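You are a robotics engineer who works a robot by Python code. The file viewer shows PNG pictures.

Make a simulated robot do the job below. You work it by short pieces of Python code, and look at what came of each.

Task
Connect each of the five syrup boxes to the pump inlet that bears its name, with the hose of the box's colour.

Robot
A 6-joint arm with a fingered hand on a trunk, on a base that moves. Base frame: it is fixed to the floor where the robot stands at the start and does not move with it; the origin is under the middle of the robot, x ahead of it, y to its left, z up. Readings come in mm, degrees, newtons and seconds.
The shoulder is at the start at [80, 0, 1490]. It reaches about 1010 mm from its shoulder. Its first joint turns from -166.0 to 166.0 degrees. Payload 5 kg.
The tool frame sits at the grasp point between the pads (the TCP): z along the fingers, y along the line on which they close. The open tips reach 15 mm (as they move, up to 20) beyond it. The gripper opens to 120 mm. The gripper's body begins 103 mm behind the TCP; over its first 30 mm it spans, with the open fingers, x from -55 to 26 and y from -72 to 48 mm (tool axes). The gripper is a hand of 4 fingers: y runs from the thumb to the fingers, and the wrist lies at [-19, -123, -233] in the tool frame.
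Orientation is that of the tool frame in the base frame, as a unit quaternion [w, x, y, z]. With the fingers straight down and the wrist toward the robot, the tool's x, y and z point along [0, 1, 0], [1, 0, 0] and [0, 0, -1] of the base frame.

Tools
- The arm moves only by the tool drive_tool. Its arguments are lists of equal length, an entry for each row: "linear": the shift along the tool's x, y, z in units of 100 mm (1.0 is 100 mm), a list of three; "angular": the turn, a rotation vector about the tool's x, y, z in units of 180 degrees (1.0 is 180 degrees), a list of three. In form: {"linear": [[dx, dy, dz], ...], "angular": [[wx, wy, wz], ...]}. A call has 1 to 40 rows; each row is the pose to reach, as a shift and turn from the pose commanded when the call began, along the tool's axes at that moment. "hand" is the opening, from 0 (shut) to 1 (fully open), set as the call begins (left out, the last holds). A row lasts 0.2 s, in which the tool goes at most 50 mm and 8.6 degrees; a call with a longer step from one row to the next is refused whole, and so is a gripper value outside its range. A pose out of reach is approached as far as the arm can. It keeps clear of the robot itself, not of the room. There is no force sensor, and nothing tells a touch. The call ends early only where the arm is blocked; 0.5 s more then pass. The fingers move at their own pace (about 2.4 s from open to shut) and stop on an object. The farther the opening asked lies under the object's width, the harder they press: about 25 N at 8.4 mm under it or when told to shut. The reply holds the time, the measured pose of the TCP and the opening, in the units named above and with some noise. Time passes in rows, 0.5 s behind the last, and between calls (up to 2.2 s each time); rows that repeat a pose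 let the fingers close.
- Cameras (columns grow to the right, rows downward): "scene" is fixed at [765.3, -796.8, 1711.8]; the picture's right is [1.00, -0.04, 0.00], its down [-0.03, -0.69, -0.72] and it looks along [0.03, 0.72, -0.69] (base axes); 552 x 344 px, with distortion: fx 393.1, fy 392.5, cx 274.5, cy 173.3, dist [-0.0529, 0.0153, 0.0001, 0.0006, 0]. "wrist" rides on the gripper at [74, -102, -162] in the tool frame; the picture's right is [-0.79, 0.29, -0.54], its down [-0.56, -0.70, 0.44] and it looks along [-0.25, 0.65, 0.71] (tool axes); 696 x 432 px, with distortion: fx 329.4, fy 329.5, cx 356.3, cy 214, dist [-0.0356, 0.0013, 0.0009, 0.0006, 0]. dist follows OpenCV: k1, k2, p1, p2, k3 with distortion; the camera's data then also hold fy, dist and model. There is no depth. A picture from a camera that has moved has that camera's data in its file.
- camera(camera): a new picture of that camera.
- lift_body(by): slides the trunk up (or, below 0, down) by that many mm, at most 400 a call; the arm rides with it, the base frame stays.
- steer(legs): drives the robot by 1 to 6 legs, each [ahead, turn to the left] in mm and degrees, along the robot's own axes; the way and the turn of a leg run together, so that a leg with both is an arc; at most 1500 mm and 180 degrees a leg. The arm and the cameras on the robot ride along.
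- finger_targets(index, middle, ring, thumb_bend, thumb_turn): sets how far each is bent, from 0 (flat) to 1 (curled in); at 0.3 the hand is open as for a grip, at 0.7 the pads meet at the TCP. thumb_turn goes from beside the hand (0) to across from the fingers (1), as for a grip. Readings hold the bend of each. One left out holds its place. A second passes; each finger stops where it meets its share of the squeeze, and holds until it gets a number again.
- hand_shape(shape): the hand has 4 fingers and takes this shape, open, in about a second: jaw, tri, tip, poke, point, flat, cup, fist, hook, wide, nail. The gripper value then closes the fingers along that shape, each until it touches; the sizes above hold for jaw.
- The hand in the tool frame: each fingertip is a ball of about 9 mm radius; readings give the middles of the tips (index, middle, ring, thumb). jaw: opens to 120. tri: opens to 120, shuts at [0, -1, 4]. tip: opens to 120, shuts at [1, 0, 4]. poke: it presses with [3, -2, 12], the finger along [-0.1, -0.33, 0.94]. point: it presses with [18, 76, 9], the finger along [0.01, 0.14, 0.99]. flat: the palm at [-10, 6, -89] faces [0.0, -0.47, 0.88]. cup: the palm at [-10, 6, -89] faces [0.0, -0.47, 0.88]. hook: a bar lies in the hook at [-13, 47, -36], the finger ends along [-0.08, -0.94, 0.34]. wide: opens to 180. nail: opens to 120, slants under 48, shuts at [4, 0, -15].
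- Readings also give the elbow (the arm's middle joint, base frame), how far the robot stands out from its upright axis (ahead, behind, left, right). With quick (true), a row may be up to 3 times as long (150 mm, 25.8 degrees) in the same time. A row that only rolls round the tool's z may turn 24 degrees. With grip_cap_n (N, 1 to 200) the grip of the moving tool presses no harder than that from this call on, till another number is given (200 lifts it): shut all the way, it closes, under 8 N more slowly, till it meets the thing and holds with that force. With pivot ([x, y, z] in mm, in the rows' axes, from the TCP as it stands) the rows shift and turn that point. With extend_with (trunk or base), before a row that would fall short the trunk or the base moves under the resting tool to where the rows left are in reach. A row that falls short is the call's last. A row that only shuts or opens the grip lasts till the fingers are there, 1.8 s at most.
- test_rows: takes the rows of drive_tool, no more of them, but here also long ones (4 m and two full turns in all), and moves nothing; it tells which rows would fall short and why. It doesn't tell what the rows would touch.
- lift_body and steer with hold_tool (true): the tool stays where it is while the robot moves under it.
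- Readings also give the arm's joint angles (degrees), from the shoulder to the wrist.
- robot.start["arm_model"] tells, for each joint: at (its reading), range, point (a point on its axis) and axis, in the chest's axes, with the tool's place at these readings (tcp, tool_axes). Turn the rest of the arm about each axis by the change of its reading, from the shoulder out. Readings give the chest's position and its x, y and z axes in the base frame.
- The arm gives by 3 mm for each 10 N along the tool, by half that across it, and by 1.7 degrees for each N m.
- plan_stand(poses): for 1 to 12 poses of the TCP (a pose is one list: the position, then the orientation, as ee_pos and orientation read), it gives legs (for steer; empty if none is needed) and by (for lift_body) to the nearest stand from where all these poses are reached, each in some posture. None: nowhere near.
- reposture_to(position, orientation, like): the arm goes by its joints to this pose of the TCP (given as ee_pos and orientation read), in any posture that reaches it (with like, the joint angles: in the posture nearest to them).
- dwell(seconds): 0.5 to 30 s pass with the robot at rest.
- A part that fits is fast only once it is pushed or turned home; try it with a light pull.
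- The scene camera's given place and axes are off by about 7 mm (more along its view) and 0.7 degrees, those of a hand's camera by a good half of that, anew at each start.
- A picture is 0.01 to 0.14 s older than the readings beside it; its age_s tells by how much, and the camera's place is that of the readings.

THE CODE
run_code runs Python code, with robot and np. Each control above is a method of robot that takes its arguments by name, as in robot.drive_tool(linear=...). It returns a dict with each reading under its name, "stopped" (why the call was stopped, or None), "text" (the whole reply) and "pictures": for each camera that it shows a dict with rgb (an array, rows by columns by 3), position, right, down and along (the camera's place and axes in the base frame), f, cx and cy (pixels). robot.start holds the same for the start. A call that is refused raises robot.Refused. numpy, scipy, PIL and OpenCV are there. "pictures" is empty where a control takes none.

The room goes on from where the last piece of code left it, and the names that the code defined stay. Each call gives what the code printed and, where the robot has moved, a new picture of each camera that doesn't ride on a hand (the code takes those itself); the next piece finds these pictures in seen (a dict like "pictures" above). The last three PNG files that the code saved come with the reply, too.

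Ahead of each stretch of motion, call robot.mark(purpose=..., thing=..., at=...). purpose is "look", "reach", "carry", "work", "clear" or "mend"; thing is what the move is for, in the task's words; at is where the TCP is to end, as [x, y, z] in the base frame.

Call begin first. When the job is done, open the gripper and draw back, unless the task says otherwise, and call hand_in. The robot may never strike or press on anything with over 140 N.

Request:
begin()

```text
The code runs in /workdir/runs/start0.
time: 0.0
ee_pos: [576.2, -487.4, 1167.3]
orientation: [0.0, 0.707, 0.707, 0.0]
gripper_width: 119.7
shape: jaw
bend: [0.3, 0.3, 0.3, 0.3, 0.97]
fingertips: [[7.5, 68.4, 4.1], [-14.4, 69.1, 5.4], [-35.9, 68.9, 0.5], [0.9, -69.5, 1.4]]
joint angles: [53.6, 47.4, 0.0, 76.7, 29.3, -98.7, -42.4]
elbow: [272.2, -261.8, 1240.9]
trunk travel left (down, up): [-769.0, 71.0]
robot x, y, heading: [1.4, 0.6, 0.1]
stands out: [668.0, 296.0, 338.0, 561.0]
chest position: [-0.3, -0.7, 1489.6]
chest axes: [[1.0, 0.0, -0.0001], [0.0, 1.0, 0.0002], [0.0001, -0.0002, 1.0]]
at 0 s; pictures: scene
```

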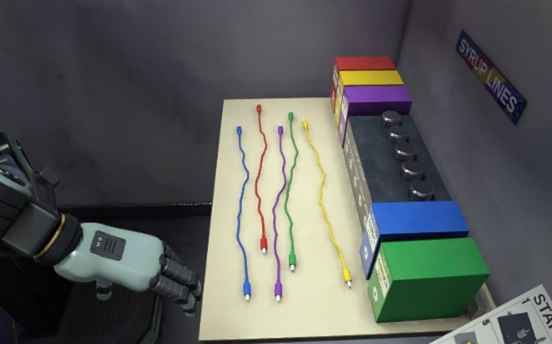

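```python
import json, cv2
from PIL import Image
print({k:v for k,v in robot.start.items() if k not in ('pictures',)})
s=robot.camera(camera='scene'); w=robot.camera(camera='wrist')
for r in (s,w):
    for k,p in r['pictures'].items():
        print(k,{a:b for a,b in p.items() if a!='rgb'})
S=s['pictures']['scene']; W=w['pictures']['wrist']
Image.fromarray(S['rgb']).resize((552*3,344*3),Image.LANCZOS).save('s.png')
Image.fromarray(W['rgb']).resize((696*2,432*2),Image.LANCZOS).save('w.png')
```

```text
{'stopped': None, 'text': 'time: 0.0\nee_pos: [576.2, -487.4, 1167.3]\norientation: [0.0, 0.707, 0.707, 0.0]\ngripper_width: 119.7\nshape: jaw\nbend: [0.3, 0.3, 0.3, 0.3, 0.97]\nfingertips: [[7.5, 68.4, 4.1], [-14.4, 69.1, 5.4], [-35.9, 68.9, 0.5], [0.9, -69.5, 1.4]]\njoint angles: [53.6, 47.4, 0.0, 76.7, 29.3, -98.7, -42.4]\nelbow: [272.2, -261.8, 1240.9]\ntrunk travel left (down, up): [-769.0, 71.0]\nrobot x, y, heading: [1.4, 0.6, 0.1]\nstands out: [668.0, 296.0, 338.0, 561.0]\nchest position: [-0.3, -0.7, 1489.6]\nchest axes: [[1.0, 0.0, -0.0001], [0.0, 1.0, 0.0002], [0.0001, -0.0002, 1.0]]', 'time': 0.0, 'ee_pos': [576.2, -487.4, 1167.3], 'orientation': [0.0, 0.707, 0.707, 0.0], 'gripper_width': 119.7, 'shape': 'jaw', 'bend': [0.3, 0.3, 0.3, 0.3, 0.97], 'fingertips': [[7.5, 68.4, 4.1], [-14.4, 69.1, 5.4], [-35.9, 68.9, 0.5], [0.9, -69.5, 1.4]], 'joint angles': [53.6, 47.4, 0.0, 76.7, 29.3, -98.7, -42.4], 'elbow': [272.2, -261.8, 1240.9], 'trunk travel left (down, up)': [-769.0, 71.0], 'robot x, y, heading': [1.4, 0.6, 0.1], 'stands out': [668.0, 296.0, 338.0, 561.0], 'chest position': [-0.3, -0.7, 1489.6], 'chest axes': [[1.0, 0.0, -0.0001], [0.0, 1.0, 0.0002], [0.0001, -0.0002, 1.0]], 'arm_model': {'at': [53.61, 47.36, 0.0, 76.71, 29.35, -98.72, -42.42], 'range': [[-164.0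, 164.0], [-66.0, 124.0], [0.0, 0.0], [2.0, 147.0], [-164.0, 164.0], [-115.0, 115.0], [-172.0, 172.0]], 'point': [[79.9, 0.3, 105.1], [79.9, 0.3, 0.1], [133.2, -72.1, -82.6], [273.1, -262.0, -247.2], [339.4, -351.9, -218.3], [453.0, -506.0, -88.8], [495.2, -506.0, -144.7]], 'axis': [[0.0001, -0.0002, -1.0], [-0.805, -0.5933, 0.0], [0.0, 0.0, 0.0], [-0.805, -0.5933, 0.0], [0.4914, -0.6667, 0.5604], [-0.5387, -0.7383, -0.4059], [0.6019, -0.0002, -0.7986]], 'slides': [False, False, False, False, False, False, False], 'tcp': [576.0, -486.6, -321.7], 'tool_axes': [[0.0, 1.0, -0.0003], [1.0, 0.0, 0.0001], [0.0001, -0.0003, -1.0]]}}
scene {'position': array([ 765.3, -796.8, 1711.8]), 'right': array([ 0.999 , -0.0444,  0.    ]), 'down': array([-0.0307, -0.6913, -0.7219]), 'along': array([ 0.032 ,  0.7212, -0.692 ]), 'f': 393.1, 'cx': 274.5, 'cy': 173.3, 'fy': 392.5, 'dist': array([-0.0529,  0.0153,  0.0001,  0.0006,  0.    ]), 'model': 'radial', 'age_s': 0.034}
wrist {'position': array([ 474.5, -413.7, 1326.9]), 'right': array([ 0.289 , -0.7904,  0.5401]), 'down': array([-0.7013, -0.5589, -0.4426]), 'along': array([ 0.6517, -0.2509, -0.7158]), 'f': 329.4, 'cx': 356.3, 'cy': 214.0, 'fy': 329.5, 'dist': array([-0.0356,  0.0013,  0.0009,  0.0006,  0.    ]), 'model': 'radial', 'age_s': 0.05}
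at 0 s; pictures: s.png, w.png
```

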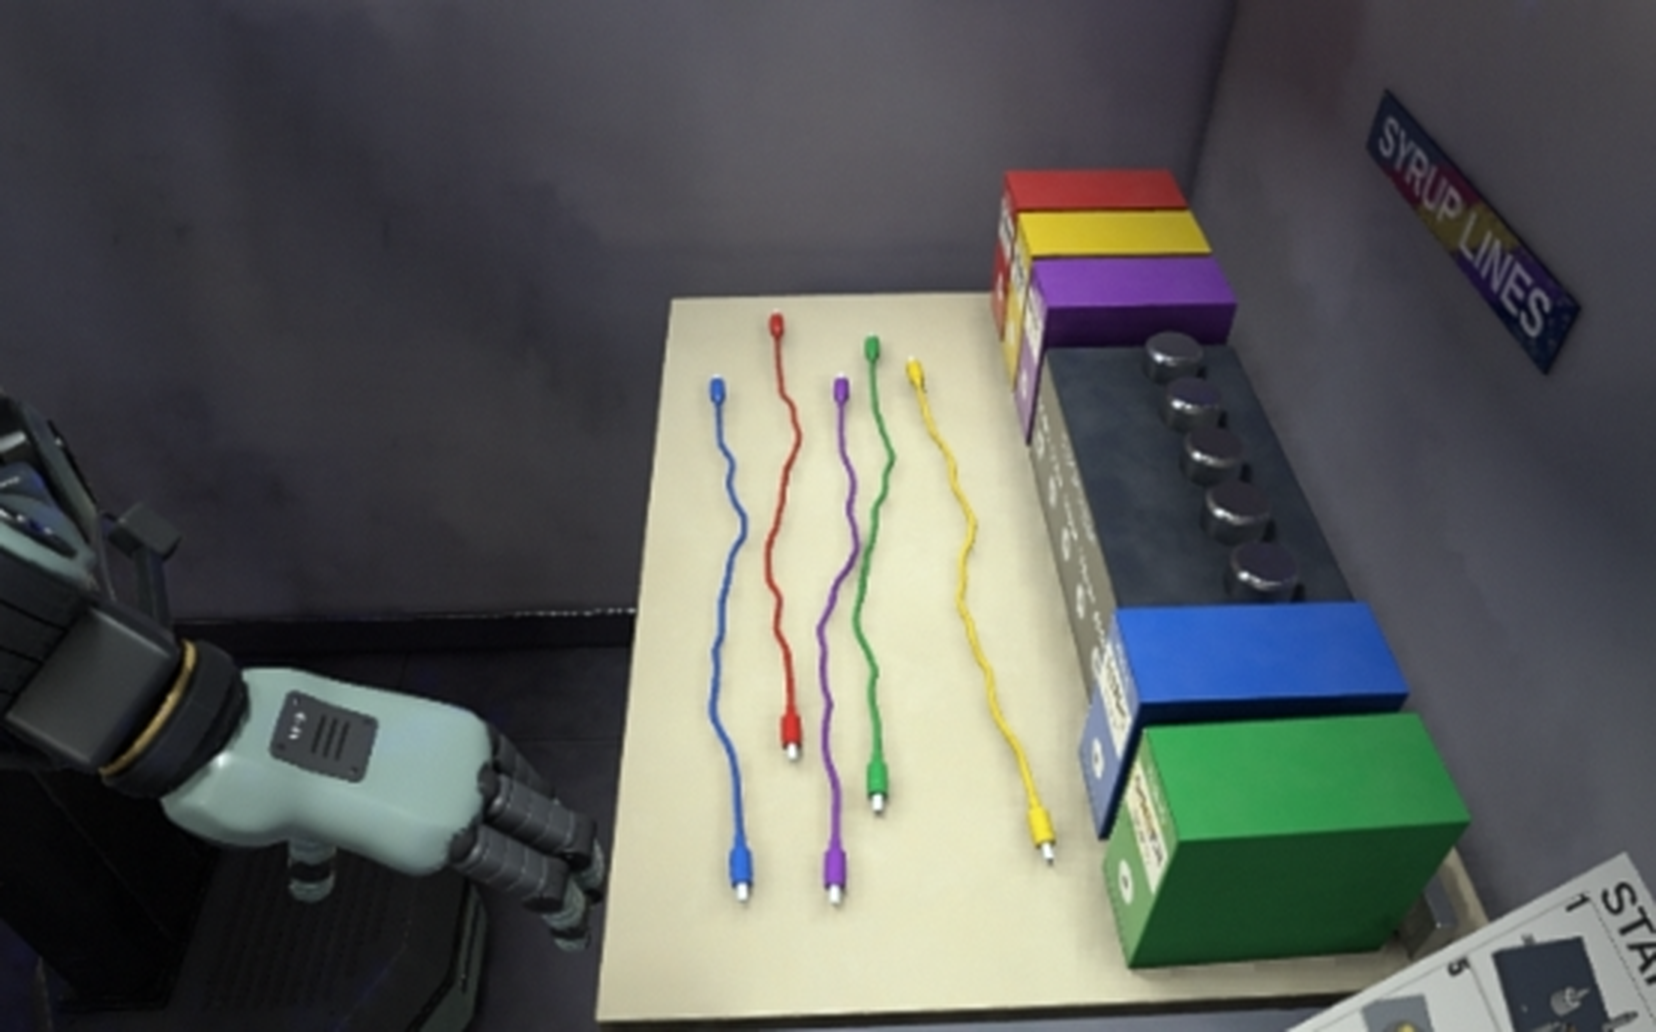

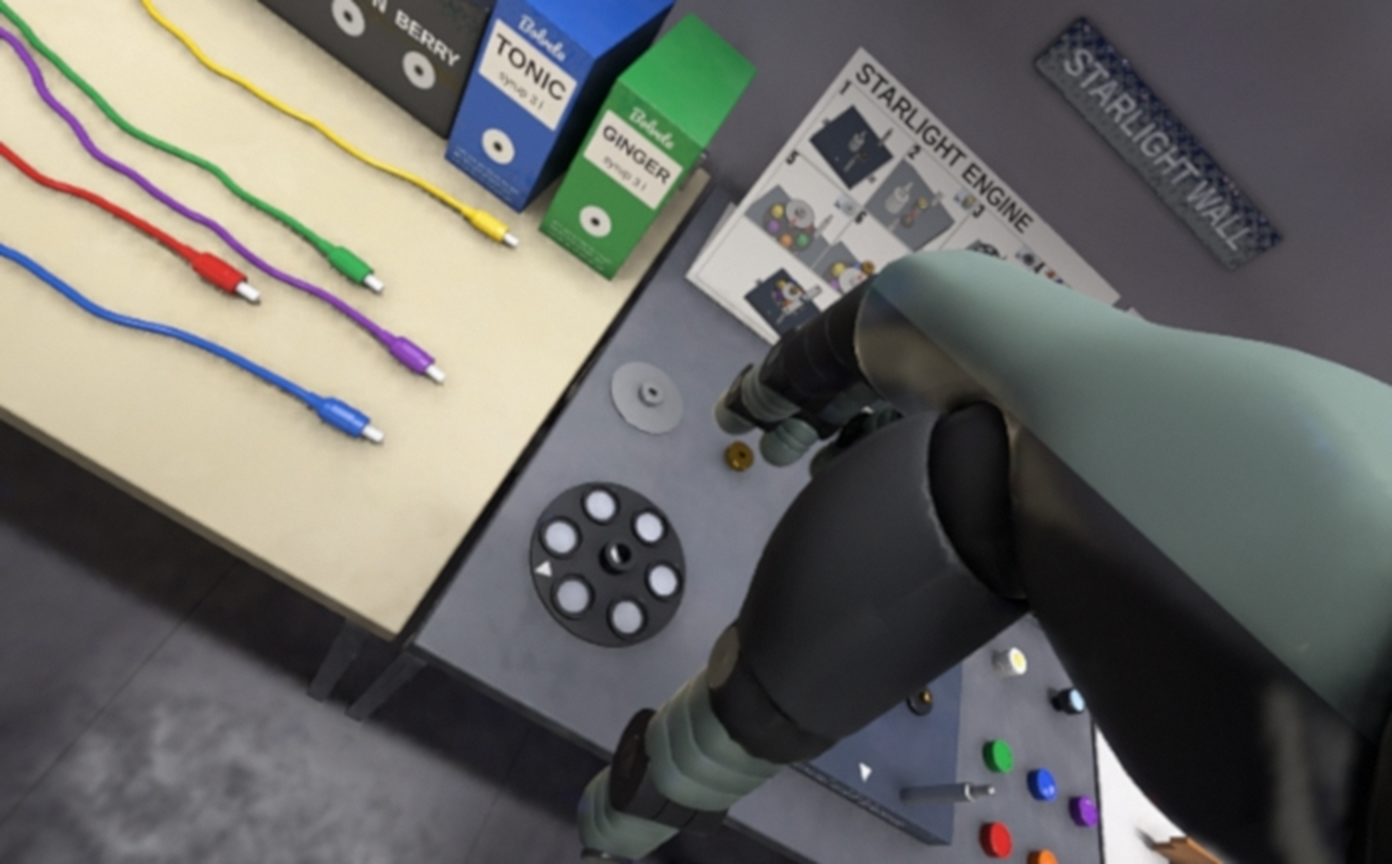

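```python
from scipy.spatial.transform import Rotation as Rot
from scipy.optimize import least_squares
np.set_printoptions(precision=2,suppress=True,linewidth=160)
def Kmat(c): return np.array([[c['f'],0,c['cx']],[0,c['fy'],c['cy']],[0,0,1.]])
def Rcam(c):
    R=np.array([c['right'],c['down'],c['along']],float)
    u,_,vt=np.linalg.svd(R); return u@vt
def ray(c,uv):
    p=cv2.undistortPoints(np.array(uv,float).reshape(-1,1,2),Kmat(c),np.array(c['dist'],float)).reshape(2)
    d=Rcam(c).T@np.array([p[0],p[1],1]); return np.array(c['position'],float),d/np.linalg.norm(d)
def proj(c,P):
    P=np.atleast_2d(np.array(P,float)); X=(P-np.array(c['position']))@Rcam(c).T
    x=X[:,0]/X[:,2]; y=X[:,1]/X[:,2]; k1,k2,p1,p2,k3=c['dist']; r2=x*x+y*y
    g=1+k1*r2+k2*r2*r2+k3*r2**3
    xd=x*g+2*p1*x*y+p2*(r2+2*x*x); yd=y*g+p1*(r2+2*y*y)+2*p2*x*y
    return np.stack([c['f']*xd+c['cx'],c['fy']*yd+c['cy']],1).squeeze()
def tri(*obs):
    A=np.zeros((3,3)); b=np.zeros(3); rs=[]
    for c,uv in obs:
        o,d=ray(c,uv); M=np.eye(3)-np.outer(d,d); A+=M; b+=M@o; rs.append((o,M))
    P=np.linalg.solve(A,b); return P,[round(float(np.linalg.norm(M@(P-o))),1) for o,M in rs]
def onplane(c,uv,val,ax=2):
    o,d=ray(c,uv); return o+d*(val-o[ax])/d[ax]
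def crop(c,x0,y0,x1,y1,k,name,pts=None,grid=10):
    img=c['rgb'] if isinstance(c,dict) else c
    im=cv2.resize(np.ascontiguousarray(img[y0:y1,x0:x1]),None,fx=k,fy=k,interpolation=cv2.INTER_CUBIC)
    if grid:
        for x in range((x0//grid+1)*grid,x1,grid):
            X=int((x-x0+.5)*k); cv2.line(im,(X,0),(X,8),(255,0,0),1); cv2.putText(im,str(x),(X-12,20),0,0.38,(255,0,0),1)
        for y in range((y0//grid+1)*grid,y1,grid):
            Y=int((y-y0+.5)*k); cv2.line(im,(0,Y),(8,Y),(255,0,0),1); cv2.putText(im,str(y),(10,Y+4),0,0.38,(255,0,0),1)
    if pts is not None:
        for p in np.atleast_2d(pts):
            cv2.drawMarker(im,(int((p[0]-x0+.5)*k),int((p[1]-y0+.5)*k)),(255,0,255),cv2.MARKER_CROSS,9,1)
    if name: Image.fromarray(im).save(name)
    return im
def avgcam(cam,n=6):
    ps=[robot.camera(camera=cam)['pictures'][cam] for _ in range(n)]
    c=dict(ps[-1]); c['rgb']=np.mean([p['rgb'].astype(float) for p in ps],0).round().astype(np.uint8)
    for k in ('position','right','down','along'): c[k]=np.mean([p[k] for p in ps],0)
    return c
S0=avgcam('scene'); W0=avgcam('wrist')
crop(S0,225,220,405,344,8,'a.png'); crop(W0,80,0,340,235,5,'b.png'); crop(S0,215,50,395,190,8,'c.png')
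```

```text
at 0 s; pictures: a.png, b.png, c.png
```

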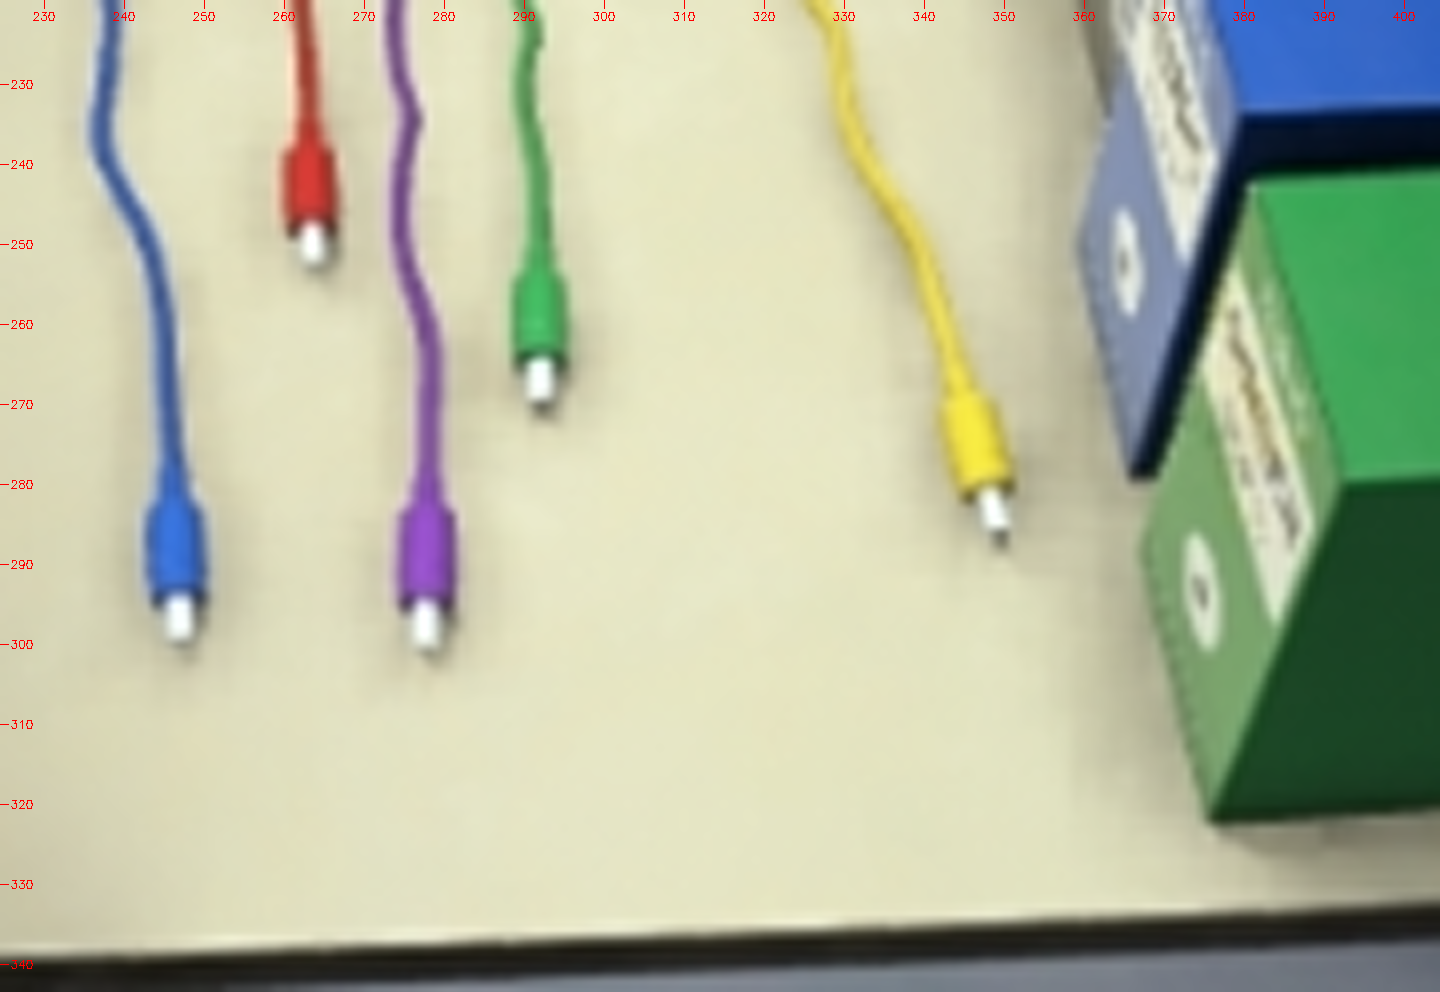

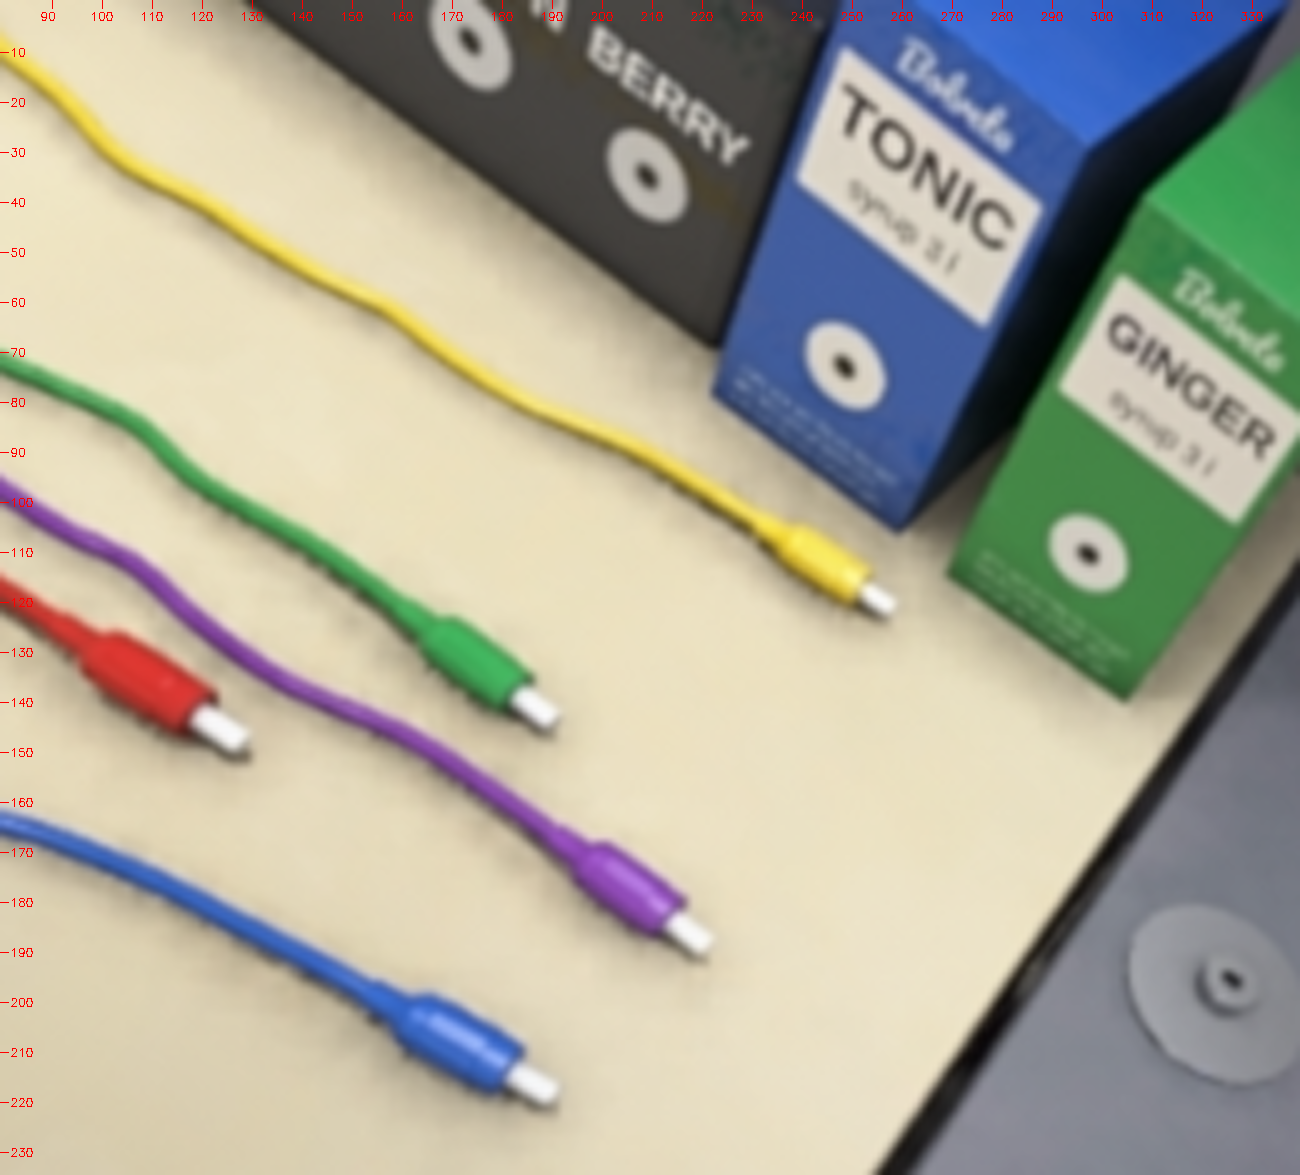

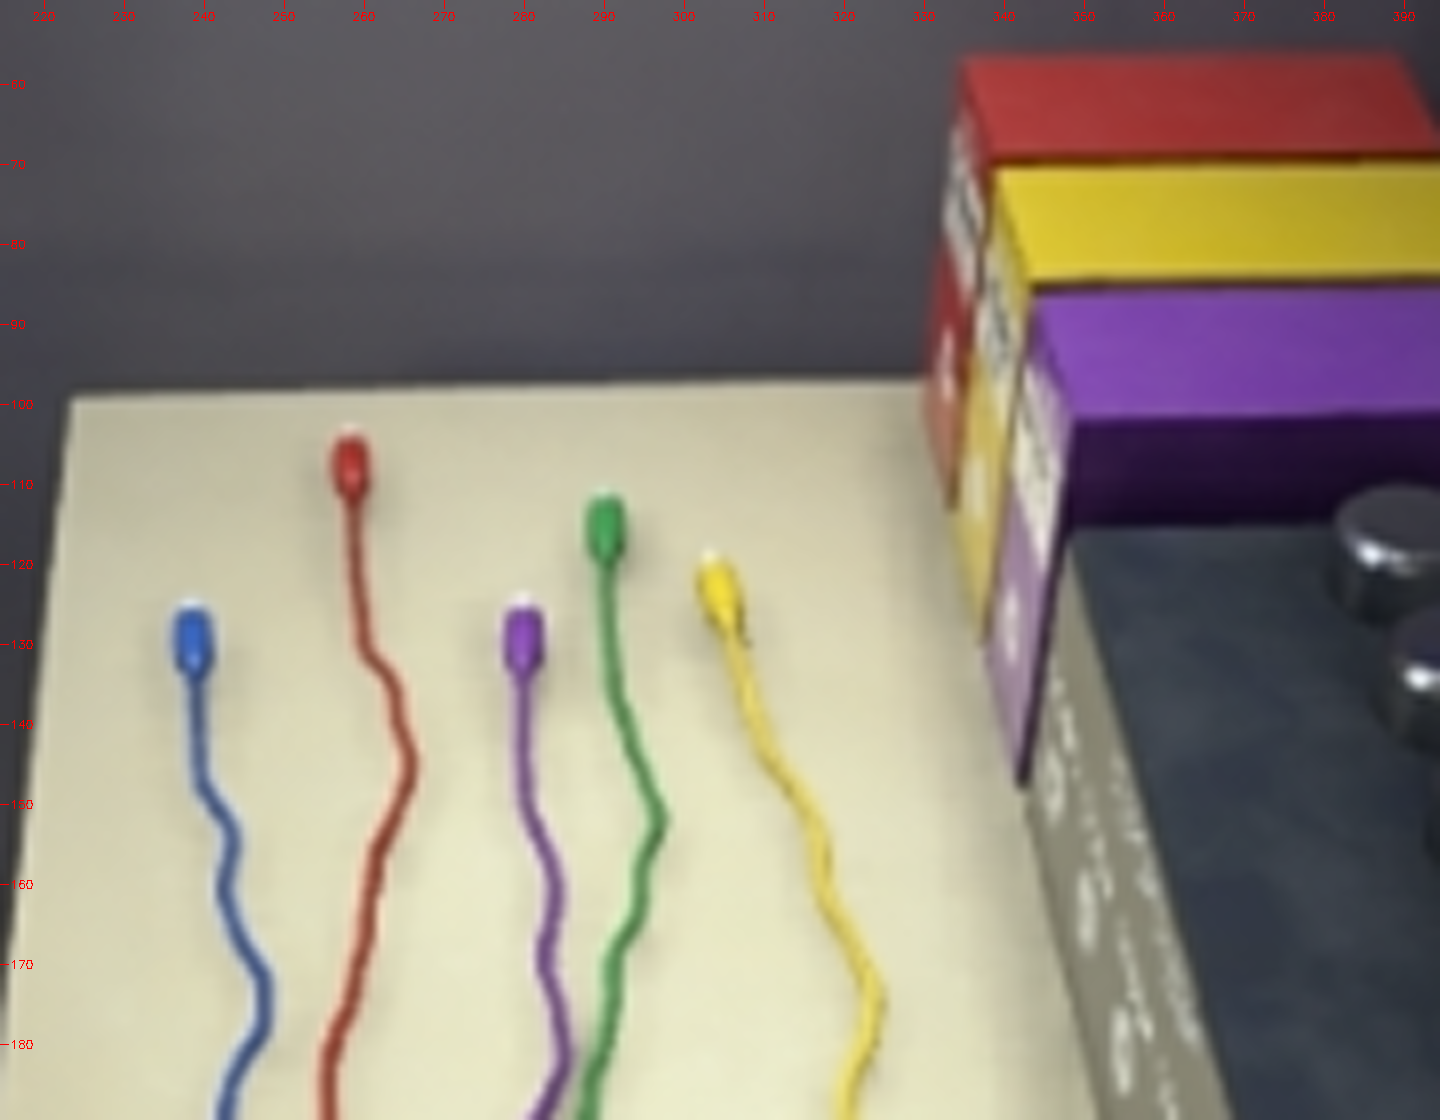

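```python
pairs={'bluepin':((247,296.8),(186,216.3)),'purppin':((277.7,297.5),(217.5,186.2)),'greenpin':((292,267),(186.3,141.2)),'redpin':((263.6,249.8),(123.8,145.3)),'yelpin':((348.7,283.7),(255,119.3)),
'ginger':((374.7,293.3),(297.2,110.2)),'tonic':((365.2,252.2),(248.6,72.8)),'gBR':((375.7,322.3),(305,139.7)),'gBL':((367.3,289),(269,114.3)),'bBR':((366,279.3),(259.3,106)),'bBL':((359.3,249.5),(222,78.3)),'gTL':((381,242.5),(308.3,39)),'bTR':((379.5,233.5),(297,30)),'tabcorner':((199,340),(197.5,319))}
for k,(a,b) in pairs.items(): print(k,*tri((S0,a),(W0,b)))
```

```text
bluepin [ 716.17 -331.81  851.07] [8.2, 8.2]
purppin [ 789.41 -337.47  851.45] [8.4, 8.4]
greenpin [ 831.01 -252.9   848.11] [8.2, 8.2]
redpin [ 760.52 -197.9   848.86] [8.4, 8.4]
yelpin [ 966.17 -307.8   849.19] [8.3, 8.3]
ginger [1009.83 -362.47  895.63] [8.7, 8.7]
tonic [1012.45 -249.52  894.58] [8.6, 8.6]
gBR [1010.91 -407.46  844.01] [9.0, 9.0]
gBL [1011.58 -319.12  839.87] [8.1, 8.1]
bBR [1013.4  -293.77  841.32] [8.7, 8.7]
bBL [1014.46 -205.    841.38] [9.5, 9.5]
gTL [1010.27 -317.84 1029.69] [7.6, 7.6]
bTR [1012.89 -294.22 1028.46] [8.4, 8.4]
tabcorner [ 605.75 -426.91  839.12] [9.7, 9.7]
at 0 s; pictures: none, as the robot has not moved
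```

```python
for k,uv in {'blueF':(238.6,129.5),'redF':(258.3,107.5),'purpF':(279.8,129.3),'greenF':(290.2,115.3),'yelF':(304.4,123.2),'blueN':(246.4,288.5),'redN':(263.2,242.5),'purpN':(277.8,289),'greenN':(292,259.3),'yelN':(346.3,275)}.items(): print(k,onplane(S0,uv,850))
for k,uv in {'tabFL':(223.3,99.3),'tabNL':(199,340),'redBL':(330.3,100),'redBR':(333.3,113.5),'yelBR':(337.3,130.5),'purBR':(342.3,148),'gBR':(375.7,322.3),'gBack':(461,316)}.items(): print(k,onplane(S0,uv,841))
for k,uv in {'red':(333,96),'yel':(336.5,111),'pur':(340.8,128),'p1':(346.3,147),'p2':(350.5,163),'p3':(354.8,181),'p4':(360,200),'tonic':(365.2,252.2),'gin':(374.7,293.3)}.items(): print(k,onplane(S0,uv,895))
for uv in [(348.5,116),(372.5,203)]: print('pump top',onplane(S0,uv,1020,0))
for z in (150,250,350): print('base',z,onplane(S0,(162,303),z),onplane(S0,(150,283),z))
ps=[robot.camera(camera='wrist') for i in range(6)]
for p in ps: print(p['pictures']['wrist']['position'],p['pictures']['wrist']['along']*1000,[ (k,v) for k,v in p.items() if k not in('pictures','text')])
print(ps[0]['text'])
crop(S0,0,120,220,344,5,'a.png')
```

```text
blueF [686.49 334.48 850.  ]
redF [759.15 470.18 850.  ]
purpF [834.33 328.95 850.  ]
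greenF [877.97 413.32 850.  ]
yelF [926.25 361.61 850.  ]
blueN [ 718.78 -301.07  850.  ]
redN [ 763.  -165.4  850. ]
purpN [ 795.09 -305.7   850.  ]
greenN [ 836.06 -221.94  850.  ]
yelN [ 968.36 -274.76  850.  ]
tabFL [619.98 547.8  841.  ]
tabNL [ 612.93 -420.58  841.  ]
redBL [1046.72  523.7   841.  ]
redBR [1044.4   430.78  841.  ]
yelBR [1042.6   324.66  841.  ]
purBR [1044.02  226.17  841.  ]
gBR [1016.93 -397.27  841.  ]
gBack [1221.63 -393.43  841.  ]
red [1043.6   468.65  895.  ]
yel [1041.05  369.67  895.  ]
pur [1039.65  268.52  895.  ]
p1 [1040.55  167.17  895.  ]
p2 [1039.95   90.11  895.  ]
p3 [1038.12   11.15  895.  ]
p4 [1038.28  -64.67  895.  ]
tonic [1016.18 -239.78  895.  ]
gin [1014.61 -353.03  895.  ]
pump top [1020.    124.38 1048.32]
pump top [1020.   -197.56 1031.31]
base 150 [318.09  45.74 150.  ] [248.86 145.41 150.  ]
base 250 [346.72  -8.21 250.  ] [281.93  85.09 250.  ]
base 350 [375.36 -62.15 350.  ] [315.    24.76 350.  ]
[ 474.5 -413.7 1326.9] [ 651.7 -250.9 -715.8] [('stopped', None), ('taken', '')]
[ 474.5 -413.7 1326.9] [ 651.7 -250.9 -715.8] [('stopped', None), ('taken', '')]
[ 474.5 -413.7 1326.9] [ 651.7 -250.9 -715.8] [('stopped', None), ('taken', '')]
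[ 474.5 -413.7 1326.9] [ 651.7 -250.9 -715.8] [('stopped', None), ('taken', '')]
[ 474.5 -413.7 1326.9] [ 651.7 -250.9 -715.8] [('stopped', None), ('taken', '')]
[ 474.5 -413.7 1326.9] [ 651.7 -250.9 -715.8] [('stopped', None), ('taken', '')]
taken
at 0 s; pictures: a.png
```

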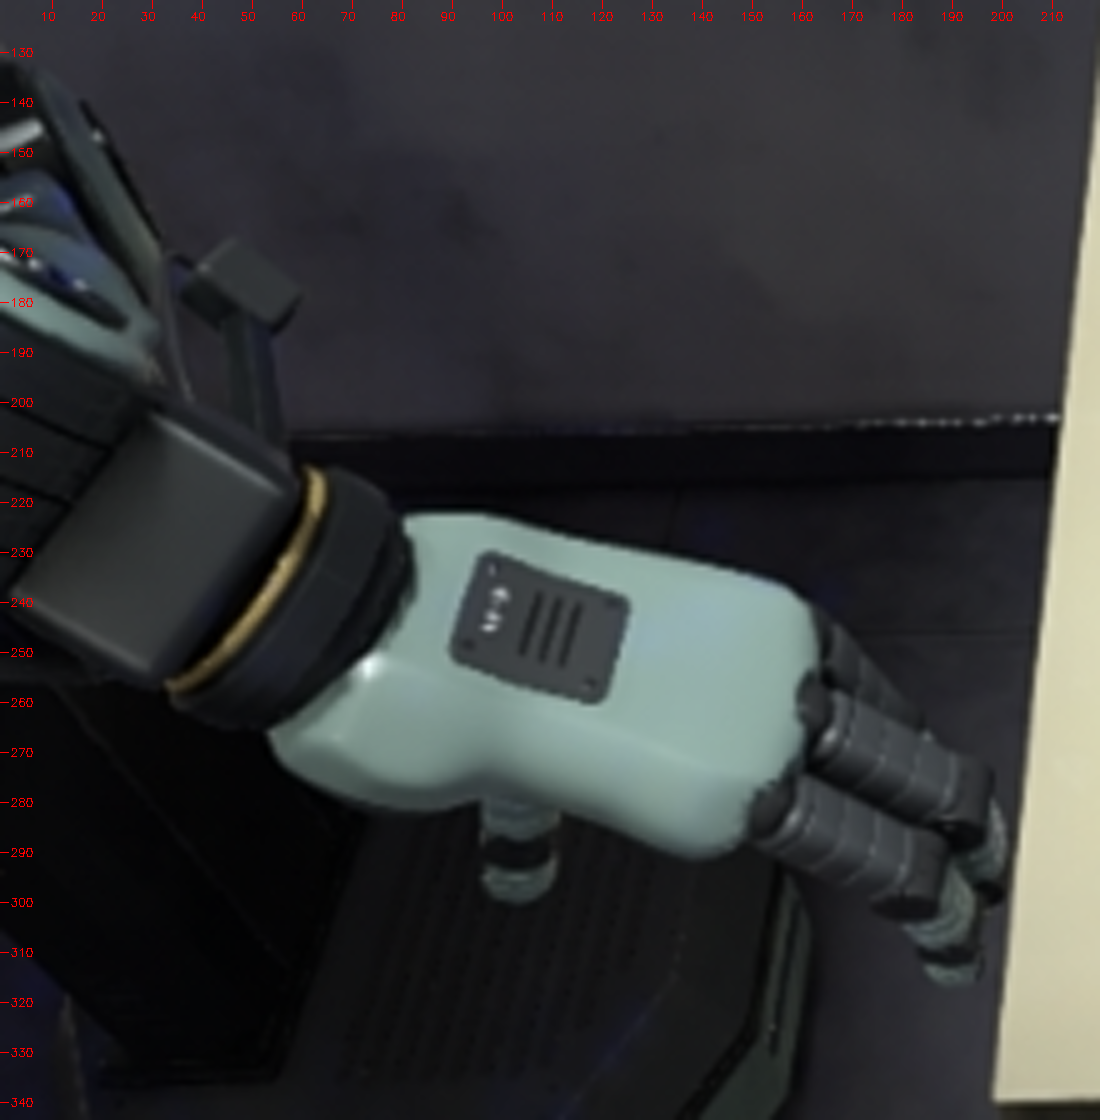

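```python
print('wall',onplane(S0,(130,217),0),onplane(S0,(200,214.5),0))
AM=robot.start['arm_model']; Q0=np.array(AM['at']); AX=np.array(AM['axis']); PT=np.array(AM['point']); RG=np.array(AM['range'])
T0p=np.array(AM['tcp']); T0R=np.array(AM['tool_axes']).T
JI=[0,1,3,4,5,6]
def fk(q,full=False):
    R=np.eye(3); t=np.zeros(3); pts={}
    for i in JI:
        pts[i]=R@PT[i]+t
        a=AX[i]/np.linalg.norm(AX[i]); Ri=Rot.from_rotvec(a*np.radians(q[i]-Q0[i])).as_matrix()
        t=R@(PT[i]-Ri@PT[i])+t; R=R@Ri
    if full: return R@T0p+t,R@T0R,pts
    return R@T0p+t,R@T0R
WT=T0R.T@(PT[5]-T0p); print('wrist in tool',WT,'flange',T0R.T@AX[6])
def ik(p,R,chest,q0,head=0):
    Rc=Rot.from_euler('z',head,degrees=True).as_matrix()
    p=Rc.T@(np.array(p)-chest); R=Rc.T@R
    def f(x):
        q=np.zeros(7); q[JI]=x; P,RR=fk(q)
        return np.r_[P-p,Rot.from_matrix(RR@R.T).as_rotvec()*300]
    r=least_squares(f,np.array(q0)[JI],method='lm'); q=np.zeros(7); q[JI]=r.x
    return q,np.linalg.norm(r.fun)
def gripR(d,alpha=20,roll=0):
    "tool R for a plug pointing along d (pin to tool +x), hand leaning back by alpha, rolled about the plug axis"
    d=np.array(d,float); d/=np.linalg.norm(d); z=np.array([0,0,-1.]); y=np.cross(z,d); y/=np.linalg.norm(y); z=np.cross(d,y)
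    R=np.stack([d,y,z],1)
    return R@Rot.from_euler('x',roll,degrees=True).as_matrix()@Rot.from_euler('y',alpha,degrees=True).as_matrix()
print(gripR([1,0,0]),gripR([1,0,0],20,30))
for q in ([0,0,0,2,0,0,0],[0,45,0,90,0,0,0],[0,90,0,2,0,0,0]):
    p,R,pts=fk(q,True); print(q,pts[3],pts[5],p,R.T)
```

```text
wall [  8.6 664.9   0. ] [406.27 667.37   0.  ]
wrist in tool [ -19.47 -122.98 -232.91] flange [0.  0.6 0.8]
[[ 0.94  0.    0.34]
 [ 0.   -1.    0.  ]
 [ 0.34  0.   -0.94]] [[ 0.94  0.    0.34]
 [-0.17 -0.87  0.47]
 [ 0.3  -0.5  -0.81]]
[0, 0, 0, 2, 0, 0, 0] [ 118.59    0.12 -407.07] [  91.82    0.1  -748.06] [   58.97    19.55 -1009.39] [[-0.    1.   -0.  ]
 [ 0.82 -0.   -0.57]
 [-0.57 -0.   -0.82]]
[0, 45, 0, 90, 0, 0, 0] [ 395.17    0.15 -260.44] [662.81   0.23 -47.47] [876.34  19.74 106.72] [[ 0.    1.   -0.  ]
 [-0.14  0.    0.99]
 [ 0.99 -0.    0.14]]
[0, 90, 0, 2, 0, 0, 0] [487.06   0.2   38.81] [828.05   0.24  12.03] [1089.37   19.73  -20.82] [[ 0.    1.   -0.  ]
 [ 0.57  0.    0.82]
 [ 0.82 -0.   -0.57]]
at 0 s; pictures: none, as the robot has not moved
```

```python
_,Rz0,pz=fk(np.zeros(7),True)
SH=np.array([79.9,0.2,0.1]); U=(pz[3]-SH)[[0,2]]; F=(pz[5]-pz[3])[[0,2]]; LU=np.linalg.norm(U); LF=np.linalg.norm(F)
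aU=np.arctan2(U[0],-U[1]); aF=np.arctan2(F[0],-F[1])
def axes_at(q):
    R=np.eye(3); out={}
    for i in JI:
        a=AX[i]/np.linalg.norm(AX[i]); out[i]=R@a; R=R@Rot.from_rotvec(a*np.radians(q[i]-Q0[i])).as_matrix()
    return out
A0=axes_at(np.zeros(7)); print(A0,LU,LF)
def aik(p,R,chest,head=0):
    Rc=Rot.from_euler('z',head,degrees=True).as_matrix()
    p=Rc.T@(np.array(p)-chest); R=Rc.T@R
    w=p+R@WT-SH; az=np.arctan2(w[1],w[0]); r=np.hypot(w[0],w[1]); D=np.hypot(r,w[2])
    c=(D*D-LU*LU-LF*LF)/(2*LU*LF)
    if abs(c)>1: return []
    e=np.arccos(c); th=np.arctan2(r,-w[2])-np.arctan2(LF*np.sin(e),LU+LF*np.cos(e))
    q2=th-aU; q4=e-(aF-aU)
    R3=Rot.from_euler('z',az).as_matrix()@Rot.from_rotvec(A0[1]*(q2+q4)).as_matrix()
    M=R3.T@R@Rz0.T
    B=np.stack([np.cross(A0[5],A0[4]),A0[5],A0[4]],1); u,_,vt=np.linalg.svd(B); B=u@vt
    a,b,g=Rot.from_matrix(B.T@M@B).as_euler('ZYZ',degrees=True)
    sg=np.sign(A0[6]@A0[4]); wrap=lambda x:(x+180)%360-180
    return [np.array([-np.degrees(az),np.degrees(q2),0,np.degrees(q4),wrap(a+o),s*b,wrap(sg*(g+o))]) for s,o in ((1,0),(-1,180))]
print(aik([576.2,-487.4,1167.3],T0R,np.array([0,0,1489.6])))
def show(name,p,R,chest,head=0):
    s=aik(p,R,np.array(chest,float),head)
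    if not s: print(name,'out of reach'); return
    q=s[1]; _,_,pts=fk(q,True); print(f'{name:10s}',q[JI].round(0),'elbow',(pts[3]+chest).round(0))
for chest in ([230,50,1420],[260,100,1450]):
    print(chest)
    for y in (-360,-250,-150,0,170,270,370,470):
        for roll in (0,):
            show(f'ins{y} r{roll}',[1000,y,895],gripR([1,0,0],20,roll),chest)
    for n,p in {'bF':(686,334),'rF':(759,470),'gF':(878,413),'yF':(926,362)}.items(): show(n,[*p,853],gripR([0,1,0]),chest)
    for n,p in {'bN':(718,-305),'rN':(763,-170),'pN':(795,-310),'gN':(836,-225),'yN':(968,-280)}.items(): show(n,[*p,853],gripR([0,-1,0]),chest)
```

```text
{0: array([ 0., -0., -1.]), 1: array([ 0., -1.,  0.]), 3: array([ 0., -1.,  0.]), 4: array([ 0., -0., -1.]), 5: array([ 0., -1.,  0.]), 6: array([ 0., -0., -1.])} 409.00344029154957 342.0392190620405
[array([  53.64,   47.42,    0.  ,   76.49, -150.64,   98.58,  137.48]), array([ 53.64,  47.42,   0.  ,  76.49,  29.36, -98.58, -42.52])]
[230, 50, 1420]
ins-360 r0 [ 26.  46.  40. -30. -56.  81.] elbow [ 599.  -90. 1167.]
ins-250 r0 [ 17.  37.  58. -32. -68.  85.] elbow [ 575.  -29. 1119.]
ins-150 r0 [  7.  33.  64. -35. -76.  91.] elbow [ 563.   17. 1100.]
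ins0 r0    [ -7.  33.  65. -39. -85. 103.] elbow [ 563.   81. 1100.]
ins170 r0  [-22.  42.  49. -41. -89. 119.] elbow [ 587.  164. 1142.]
ins270 r0 out of reach
ins370 r0 out of reach
ins470 r0 out of reach
bF         [-36.  -9. 114.  -9. -65.  44.] elbow [ 291.   36. 1012.]
rF         [-45.  11.  91. -15. -64.  53.] elbow [ 394.  133. 1029.]
gF         [-31.  20.  79.  -5. -58.  39.] elbow [ 461.  140. 1051.]
yF         [-23.  23.  74.   1. -56.  30.] elbow [ 489.  128. 1061.]
bN         [  26.   32.   59.  -34. -116.  152.] elbow [ 534.  -59. 1096.]
rN         [  12.   32.   60.  -28. -123.  166.] elbow [ 553.   -1. 1095.]
pN out of reach
gN out of reach
yN out of reach
[260, 100, 1450]
ins-360 r0 [ 31.  48.  32. -30. -48.  80.] elbow [ 621.  -69. 1206.]
ins-250 r0 [ 22.  35.  56. -31. -62.  82.] elbow [ 586.    1. 1139.]
ins-150 r0 [ 13.  30.  66. -34. -71.  88.] elbow [ 569.   48. 1115.]
ins0 r0    [ -2.  27.  70. -38. -81. 100.] elbow [ 560.  109. 1106.]
ins170 r0  [-19.  33.  60. -41. -89. 115.] elbow [ 579.  182. 1129.]
ins270 r0  [-28.  41.  45. -41. -89. 126.] elbow [ 604.  238. 1169.]
ins370 r0 out of reach
ins470 r0 out of reach
bF         [-31. -17. 116.  -5. -58.  39.] elbow [ 271.   58. 1049.]
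rF         [-43.   3.  97. -14. -61.  52.] elbow [ 385.  141. 1046.]
gF         [-27.  12.  85.  -2. -56.  35.] elbow [ 451.  158. 1061.]
yF         [-19.  16.  80.   4. -55.  25.] elbow [ 481.  150. 1069.]
bN         [  32.   33.   53.  -35. -108.  151.] elbow [ 554.  -31. 1128.]
rN         [  18.   29.   59.  -30. -118.  162.] elbow [ 563.   30. 1115.]
pN out of reach
gN out of reach
yN out of reach
at 0 s; pictures: none, as the robot has not moved
```

```python
far={'bF':(686,334),'rF':(759,470),'gF':(878,413),'yF':(926,362)}
near={'bN':(718,-305),'rN':(763,-170),'pN':(795,-310),'gN':(836,-225)}
def marg(p,R,chest):
    s=aik(p,R,np.array(chest,float))
    if not s: return -99
    q=s[1]
    return min(115-abs(q[5]),q[3]-2,147-q[3],172-abs(q[6]),q[1]+35)
for bx in (250,300,350,400):
  for by in (50,150,250):
    out=[]
    for n,p in near.items():
        ms=[(marg([*p,853],gripR([0,-1,0],22,0),[bx,by,h]),h) for h in range(1300,1561,20)]
        m=max(ms); out.append(f'{n}:{m[0]:.0f}@{m[1]}')
    for n,p in far.items():
        ms=[(marg([*p,853],gripR([0,1,0],22,0),[bx,by,h]),h) for h in (1500,)]
        m=max(ms); out.append(f'{n}:{m[0]:.0f}')
    for y,r in ((-360,-10),(470,30)):
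        ms=[(marg([1010,y,895],gripR([1,0,0],22,r),[bx,by,h]),h) for h in (1480,)]
        m=max(ms); out.append(f'i{y}:{m[0]:.0f}')
    print(bx,by,out)
```

```text
250 50 ['bN:11@1500', 'rN:-0@1480', 'pN:7@1420', 'gN:1@1400', 'bF:23', 'rF:44', 'gF:53', 'yF:56', 'i-360:24', 'i470:-99']
250 150 ['bN:17@1460', 'rN:6@1480', 'pN:14@1360', 'gN:8@1360', 'bF:16', 'rF:34', 'gF:46', 'yF:51', 'i-360:-99', 'i470:27']
250 250 ['bN:17@1360', 'rN:13@1440', 'pN:-99@1560', 'gN:-99@1560', 'bF:15', 'rF:28', 'gF:42', 'yF:49', 'i-360:-99', 'i470:38']
300 50 ['bN:12@1540', 'rN:1@1520', 'pN:10@1480', 'gN:4@1460', 'bF:18', 'rF:39', 'gF:46', 'yF:49', 'i-360:49', 'i470:-99']
300 150 ['bN:19@1500', 'rN:8@1520', 'pN:14@1440', 'gN:9@1440', 'bF:10', 'rF:29', 'gF:39', 'yF:43', 'i-360:19', 'i470:36']
300 250 ['bN:22@1440', 'rN:15@1480', 'pN:14@1320', 'gN:15@1360', 'bF:8', 'rF:21', 'gF:35', 'yF:41', 'i-360:-99', 'i470:32']
350 50 ['bN:14@1560', 'rN:2@1540', 'pN:11@1520', 'gN:5@1500', 'bF:13', 'rF:35', 'gF:40', 'yF:42', 'i-360:59', 'i470:26']
350 150 ['bN:20@1540', 'rN:10@1540', 'pN:18@1480', 'gN:12@1480', 'bF:3', 'rF:24', 'gF:32', 'yF:36', 'i-360:46', 'i470:29']
350 250 ['bN:25@1480', 'rN:17@1520', 'pN:20@1400', 'gN:15@1420', 'bF:1', 'rF:15', 'gF:28', 'yF:34', 'i-360:-99', 'i470:27']
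400 50 ['bN:15@1560', 'rN:3@1560', 'pN:14@1540', 'gN:5@1540', 'bF:9', 'rF:31', 'gF:35', 'yF:36', 'i-360:52', 'i470:25']
400 150 ['bN:23@1560', 'rN:12@1560', 'pN:19@1520', 'gN:13@1520', 'bF:-2', 'rF:19', 'gF:26', 'yF:29', 'i-360:59', 'i470:24']
400 250 ['bN:27@1500', 'rN:19@1540', 'pN:22@1440', 'gN:19@1480', 'bF:-6', 'rF:9', 'gF:21', 'yF:27', 'i-360:30', 'i470:23']
at 0 s; pictures: none, as the robot has not moved
```

```python
LOG=[]; VIEWS={}
def st(r,show=True):
    global CUR
    CUR=r; LOG.append({k:v for k,v in r.items() if k not in('pictures','text')})
    if show: print({k:r.get(k) for k in ('stopped','time','ee_pos','orientation','gripper_width','fingertips','joint angles','robot x, y, heading','chest position')})
    return r
def quat2R(q): return Rot.from_quat([q[1],q[2],q[3],q[0]]).as_matrix()
def snap(name,n=3):
    c=avgcam('wrist',n); c['ee']=np.array(CUR['ee_pos']); c['q']=np.array(CUR['orientation']); c['r']=LOG[-1]; VIEWS[name]=c; return c
st(robot.start,False); W0['ee']=np.array(CUR['ee_pos']); W0['q']=np.array(CUR['orientation']); W0['r']=LOG[-1]; VIEWS['w0']=W0
robot.mark(purpose='reach',thing='yellow hose, far plug',at=[926,362,857])
st(robot.hand_shape(shape='tip'))
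S1=avgcam('scene',3); crop(S1,0,120,220,344,5,'a.png')
r=st(robot.steer(legs=[[356,35]],hold_tool=True)); print(r['text'])
c=snap('w1'); Image.fromarray(c['rgb']).resize((1392,864),Image.LANCZOS).save('w.png')
```

```text
{'stopped': None, 'time': 0.9, 'ee_pos': [576.1, -487.4, 1167.5], 'orientation': [0.0, 0.707, 0.707, 0.0], 'gripper_width': 115.6, 'fingertips': [[0.1, 64.2, 5.1], [-11.8, -3.9, -50.4], [-33.1, -8.3, -64.2], [0.0, -69.3, 1.7]], 'joint angles': [53.6, 47.3, 0.0, 76.8, 29.3, -98.7, -42.4], 'robot x, y, heading': [1.4, 0.6, 0.1], 'chest position': [-0.4, -0.7, 1489.6]}
{'stopped': None, 'time': 8.8, 'ee_pos': [581.8, -488.9, 1166.8], 'orientation': [-0.001, 0.711, 0.704, -0.001], 'gripper_width': 115.6, 'fingertips': [[0.1, 64.2, 5.1], [-12.2, -4.2, -55.2], [-32.9, -7.3, -64.7], [0.0, -69.3, 1.7]], 'joint angles': [120.3, 52.0, 0.0, 67.1, 39.8, -110.4, -68.4], 'robot x, y, heading': [346.2, 104.9, 34.2], 'chest position': [347.8, 106.1, 1489.7]}
time: 8.8
ee_pos: [581.8, -488.9, 1166.8]
orientation: [-0.001, 0.711, 0.704, -0.001]
gripper_width: 115.6
shape: tip
bend: [0.32, 0.93, 0.95, 0.3, 0.97]
fingertips: [[0.1, 64.2, 5.1], [-12.2, -4.2, -55.2], [-32.9, -7.3, -64.7], [0.0, -69.3, 1.7]]
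joint angles: [120.3, 52.0, 0.0, 67.1, 39.8, -110.4, -68.4]
elbow: [436.0, -193.8, 1269.3]
trunk travel left (down, up): [-769.0, 71.0]
robot x, y, heading: [346.2, 104.9, 34.2]
stands out: [296.0, 315.0, 338.0, 694.0]
chest position: [347.8, 106.1, 1489.7]
chest axes: [[0.8266, 0.5628, -0.0004], [-0.5628, 0.8266, 0.0002], [0.0004, 0.0, 1.0]]
at 9 s; pictures: scene, a.png, w.png
```

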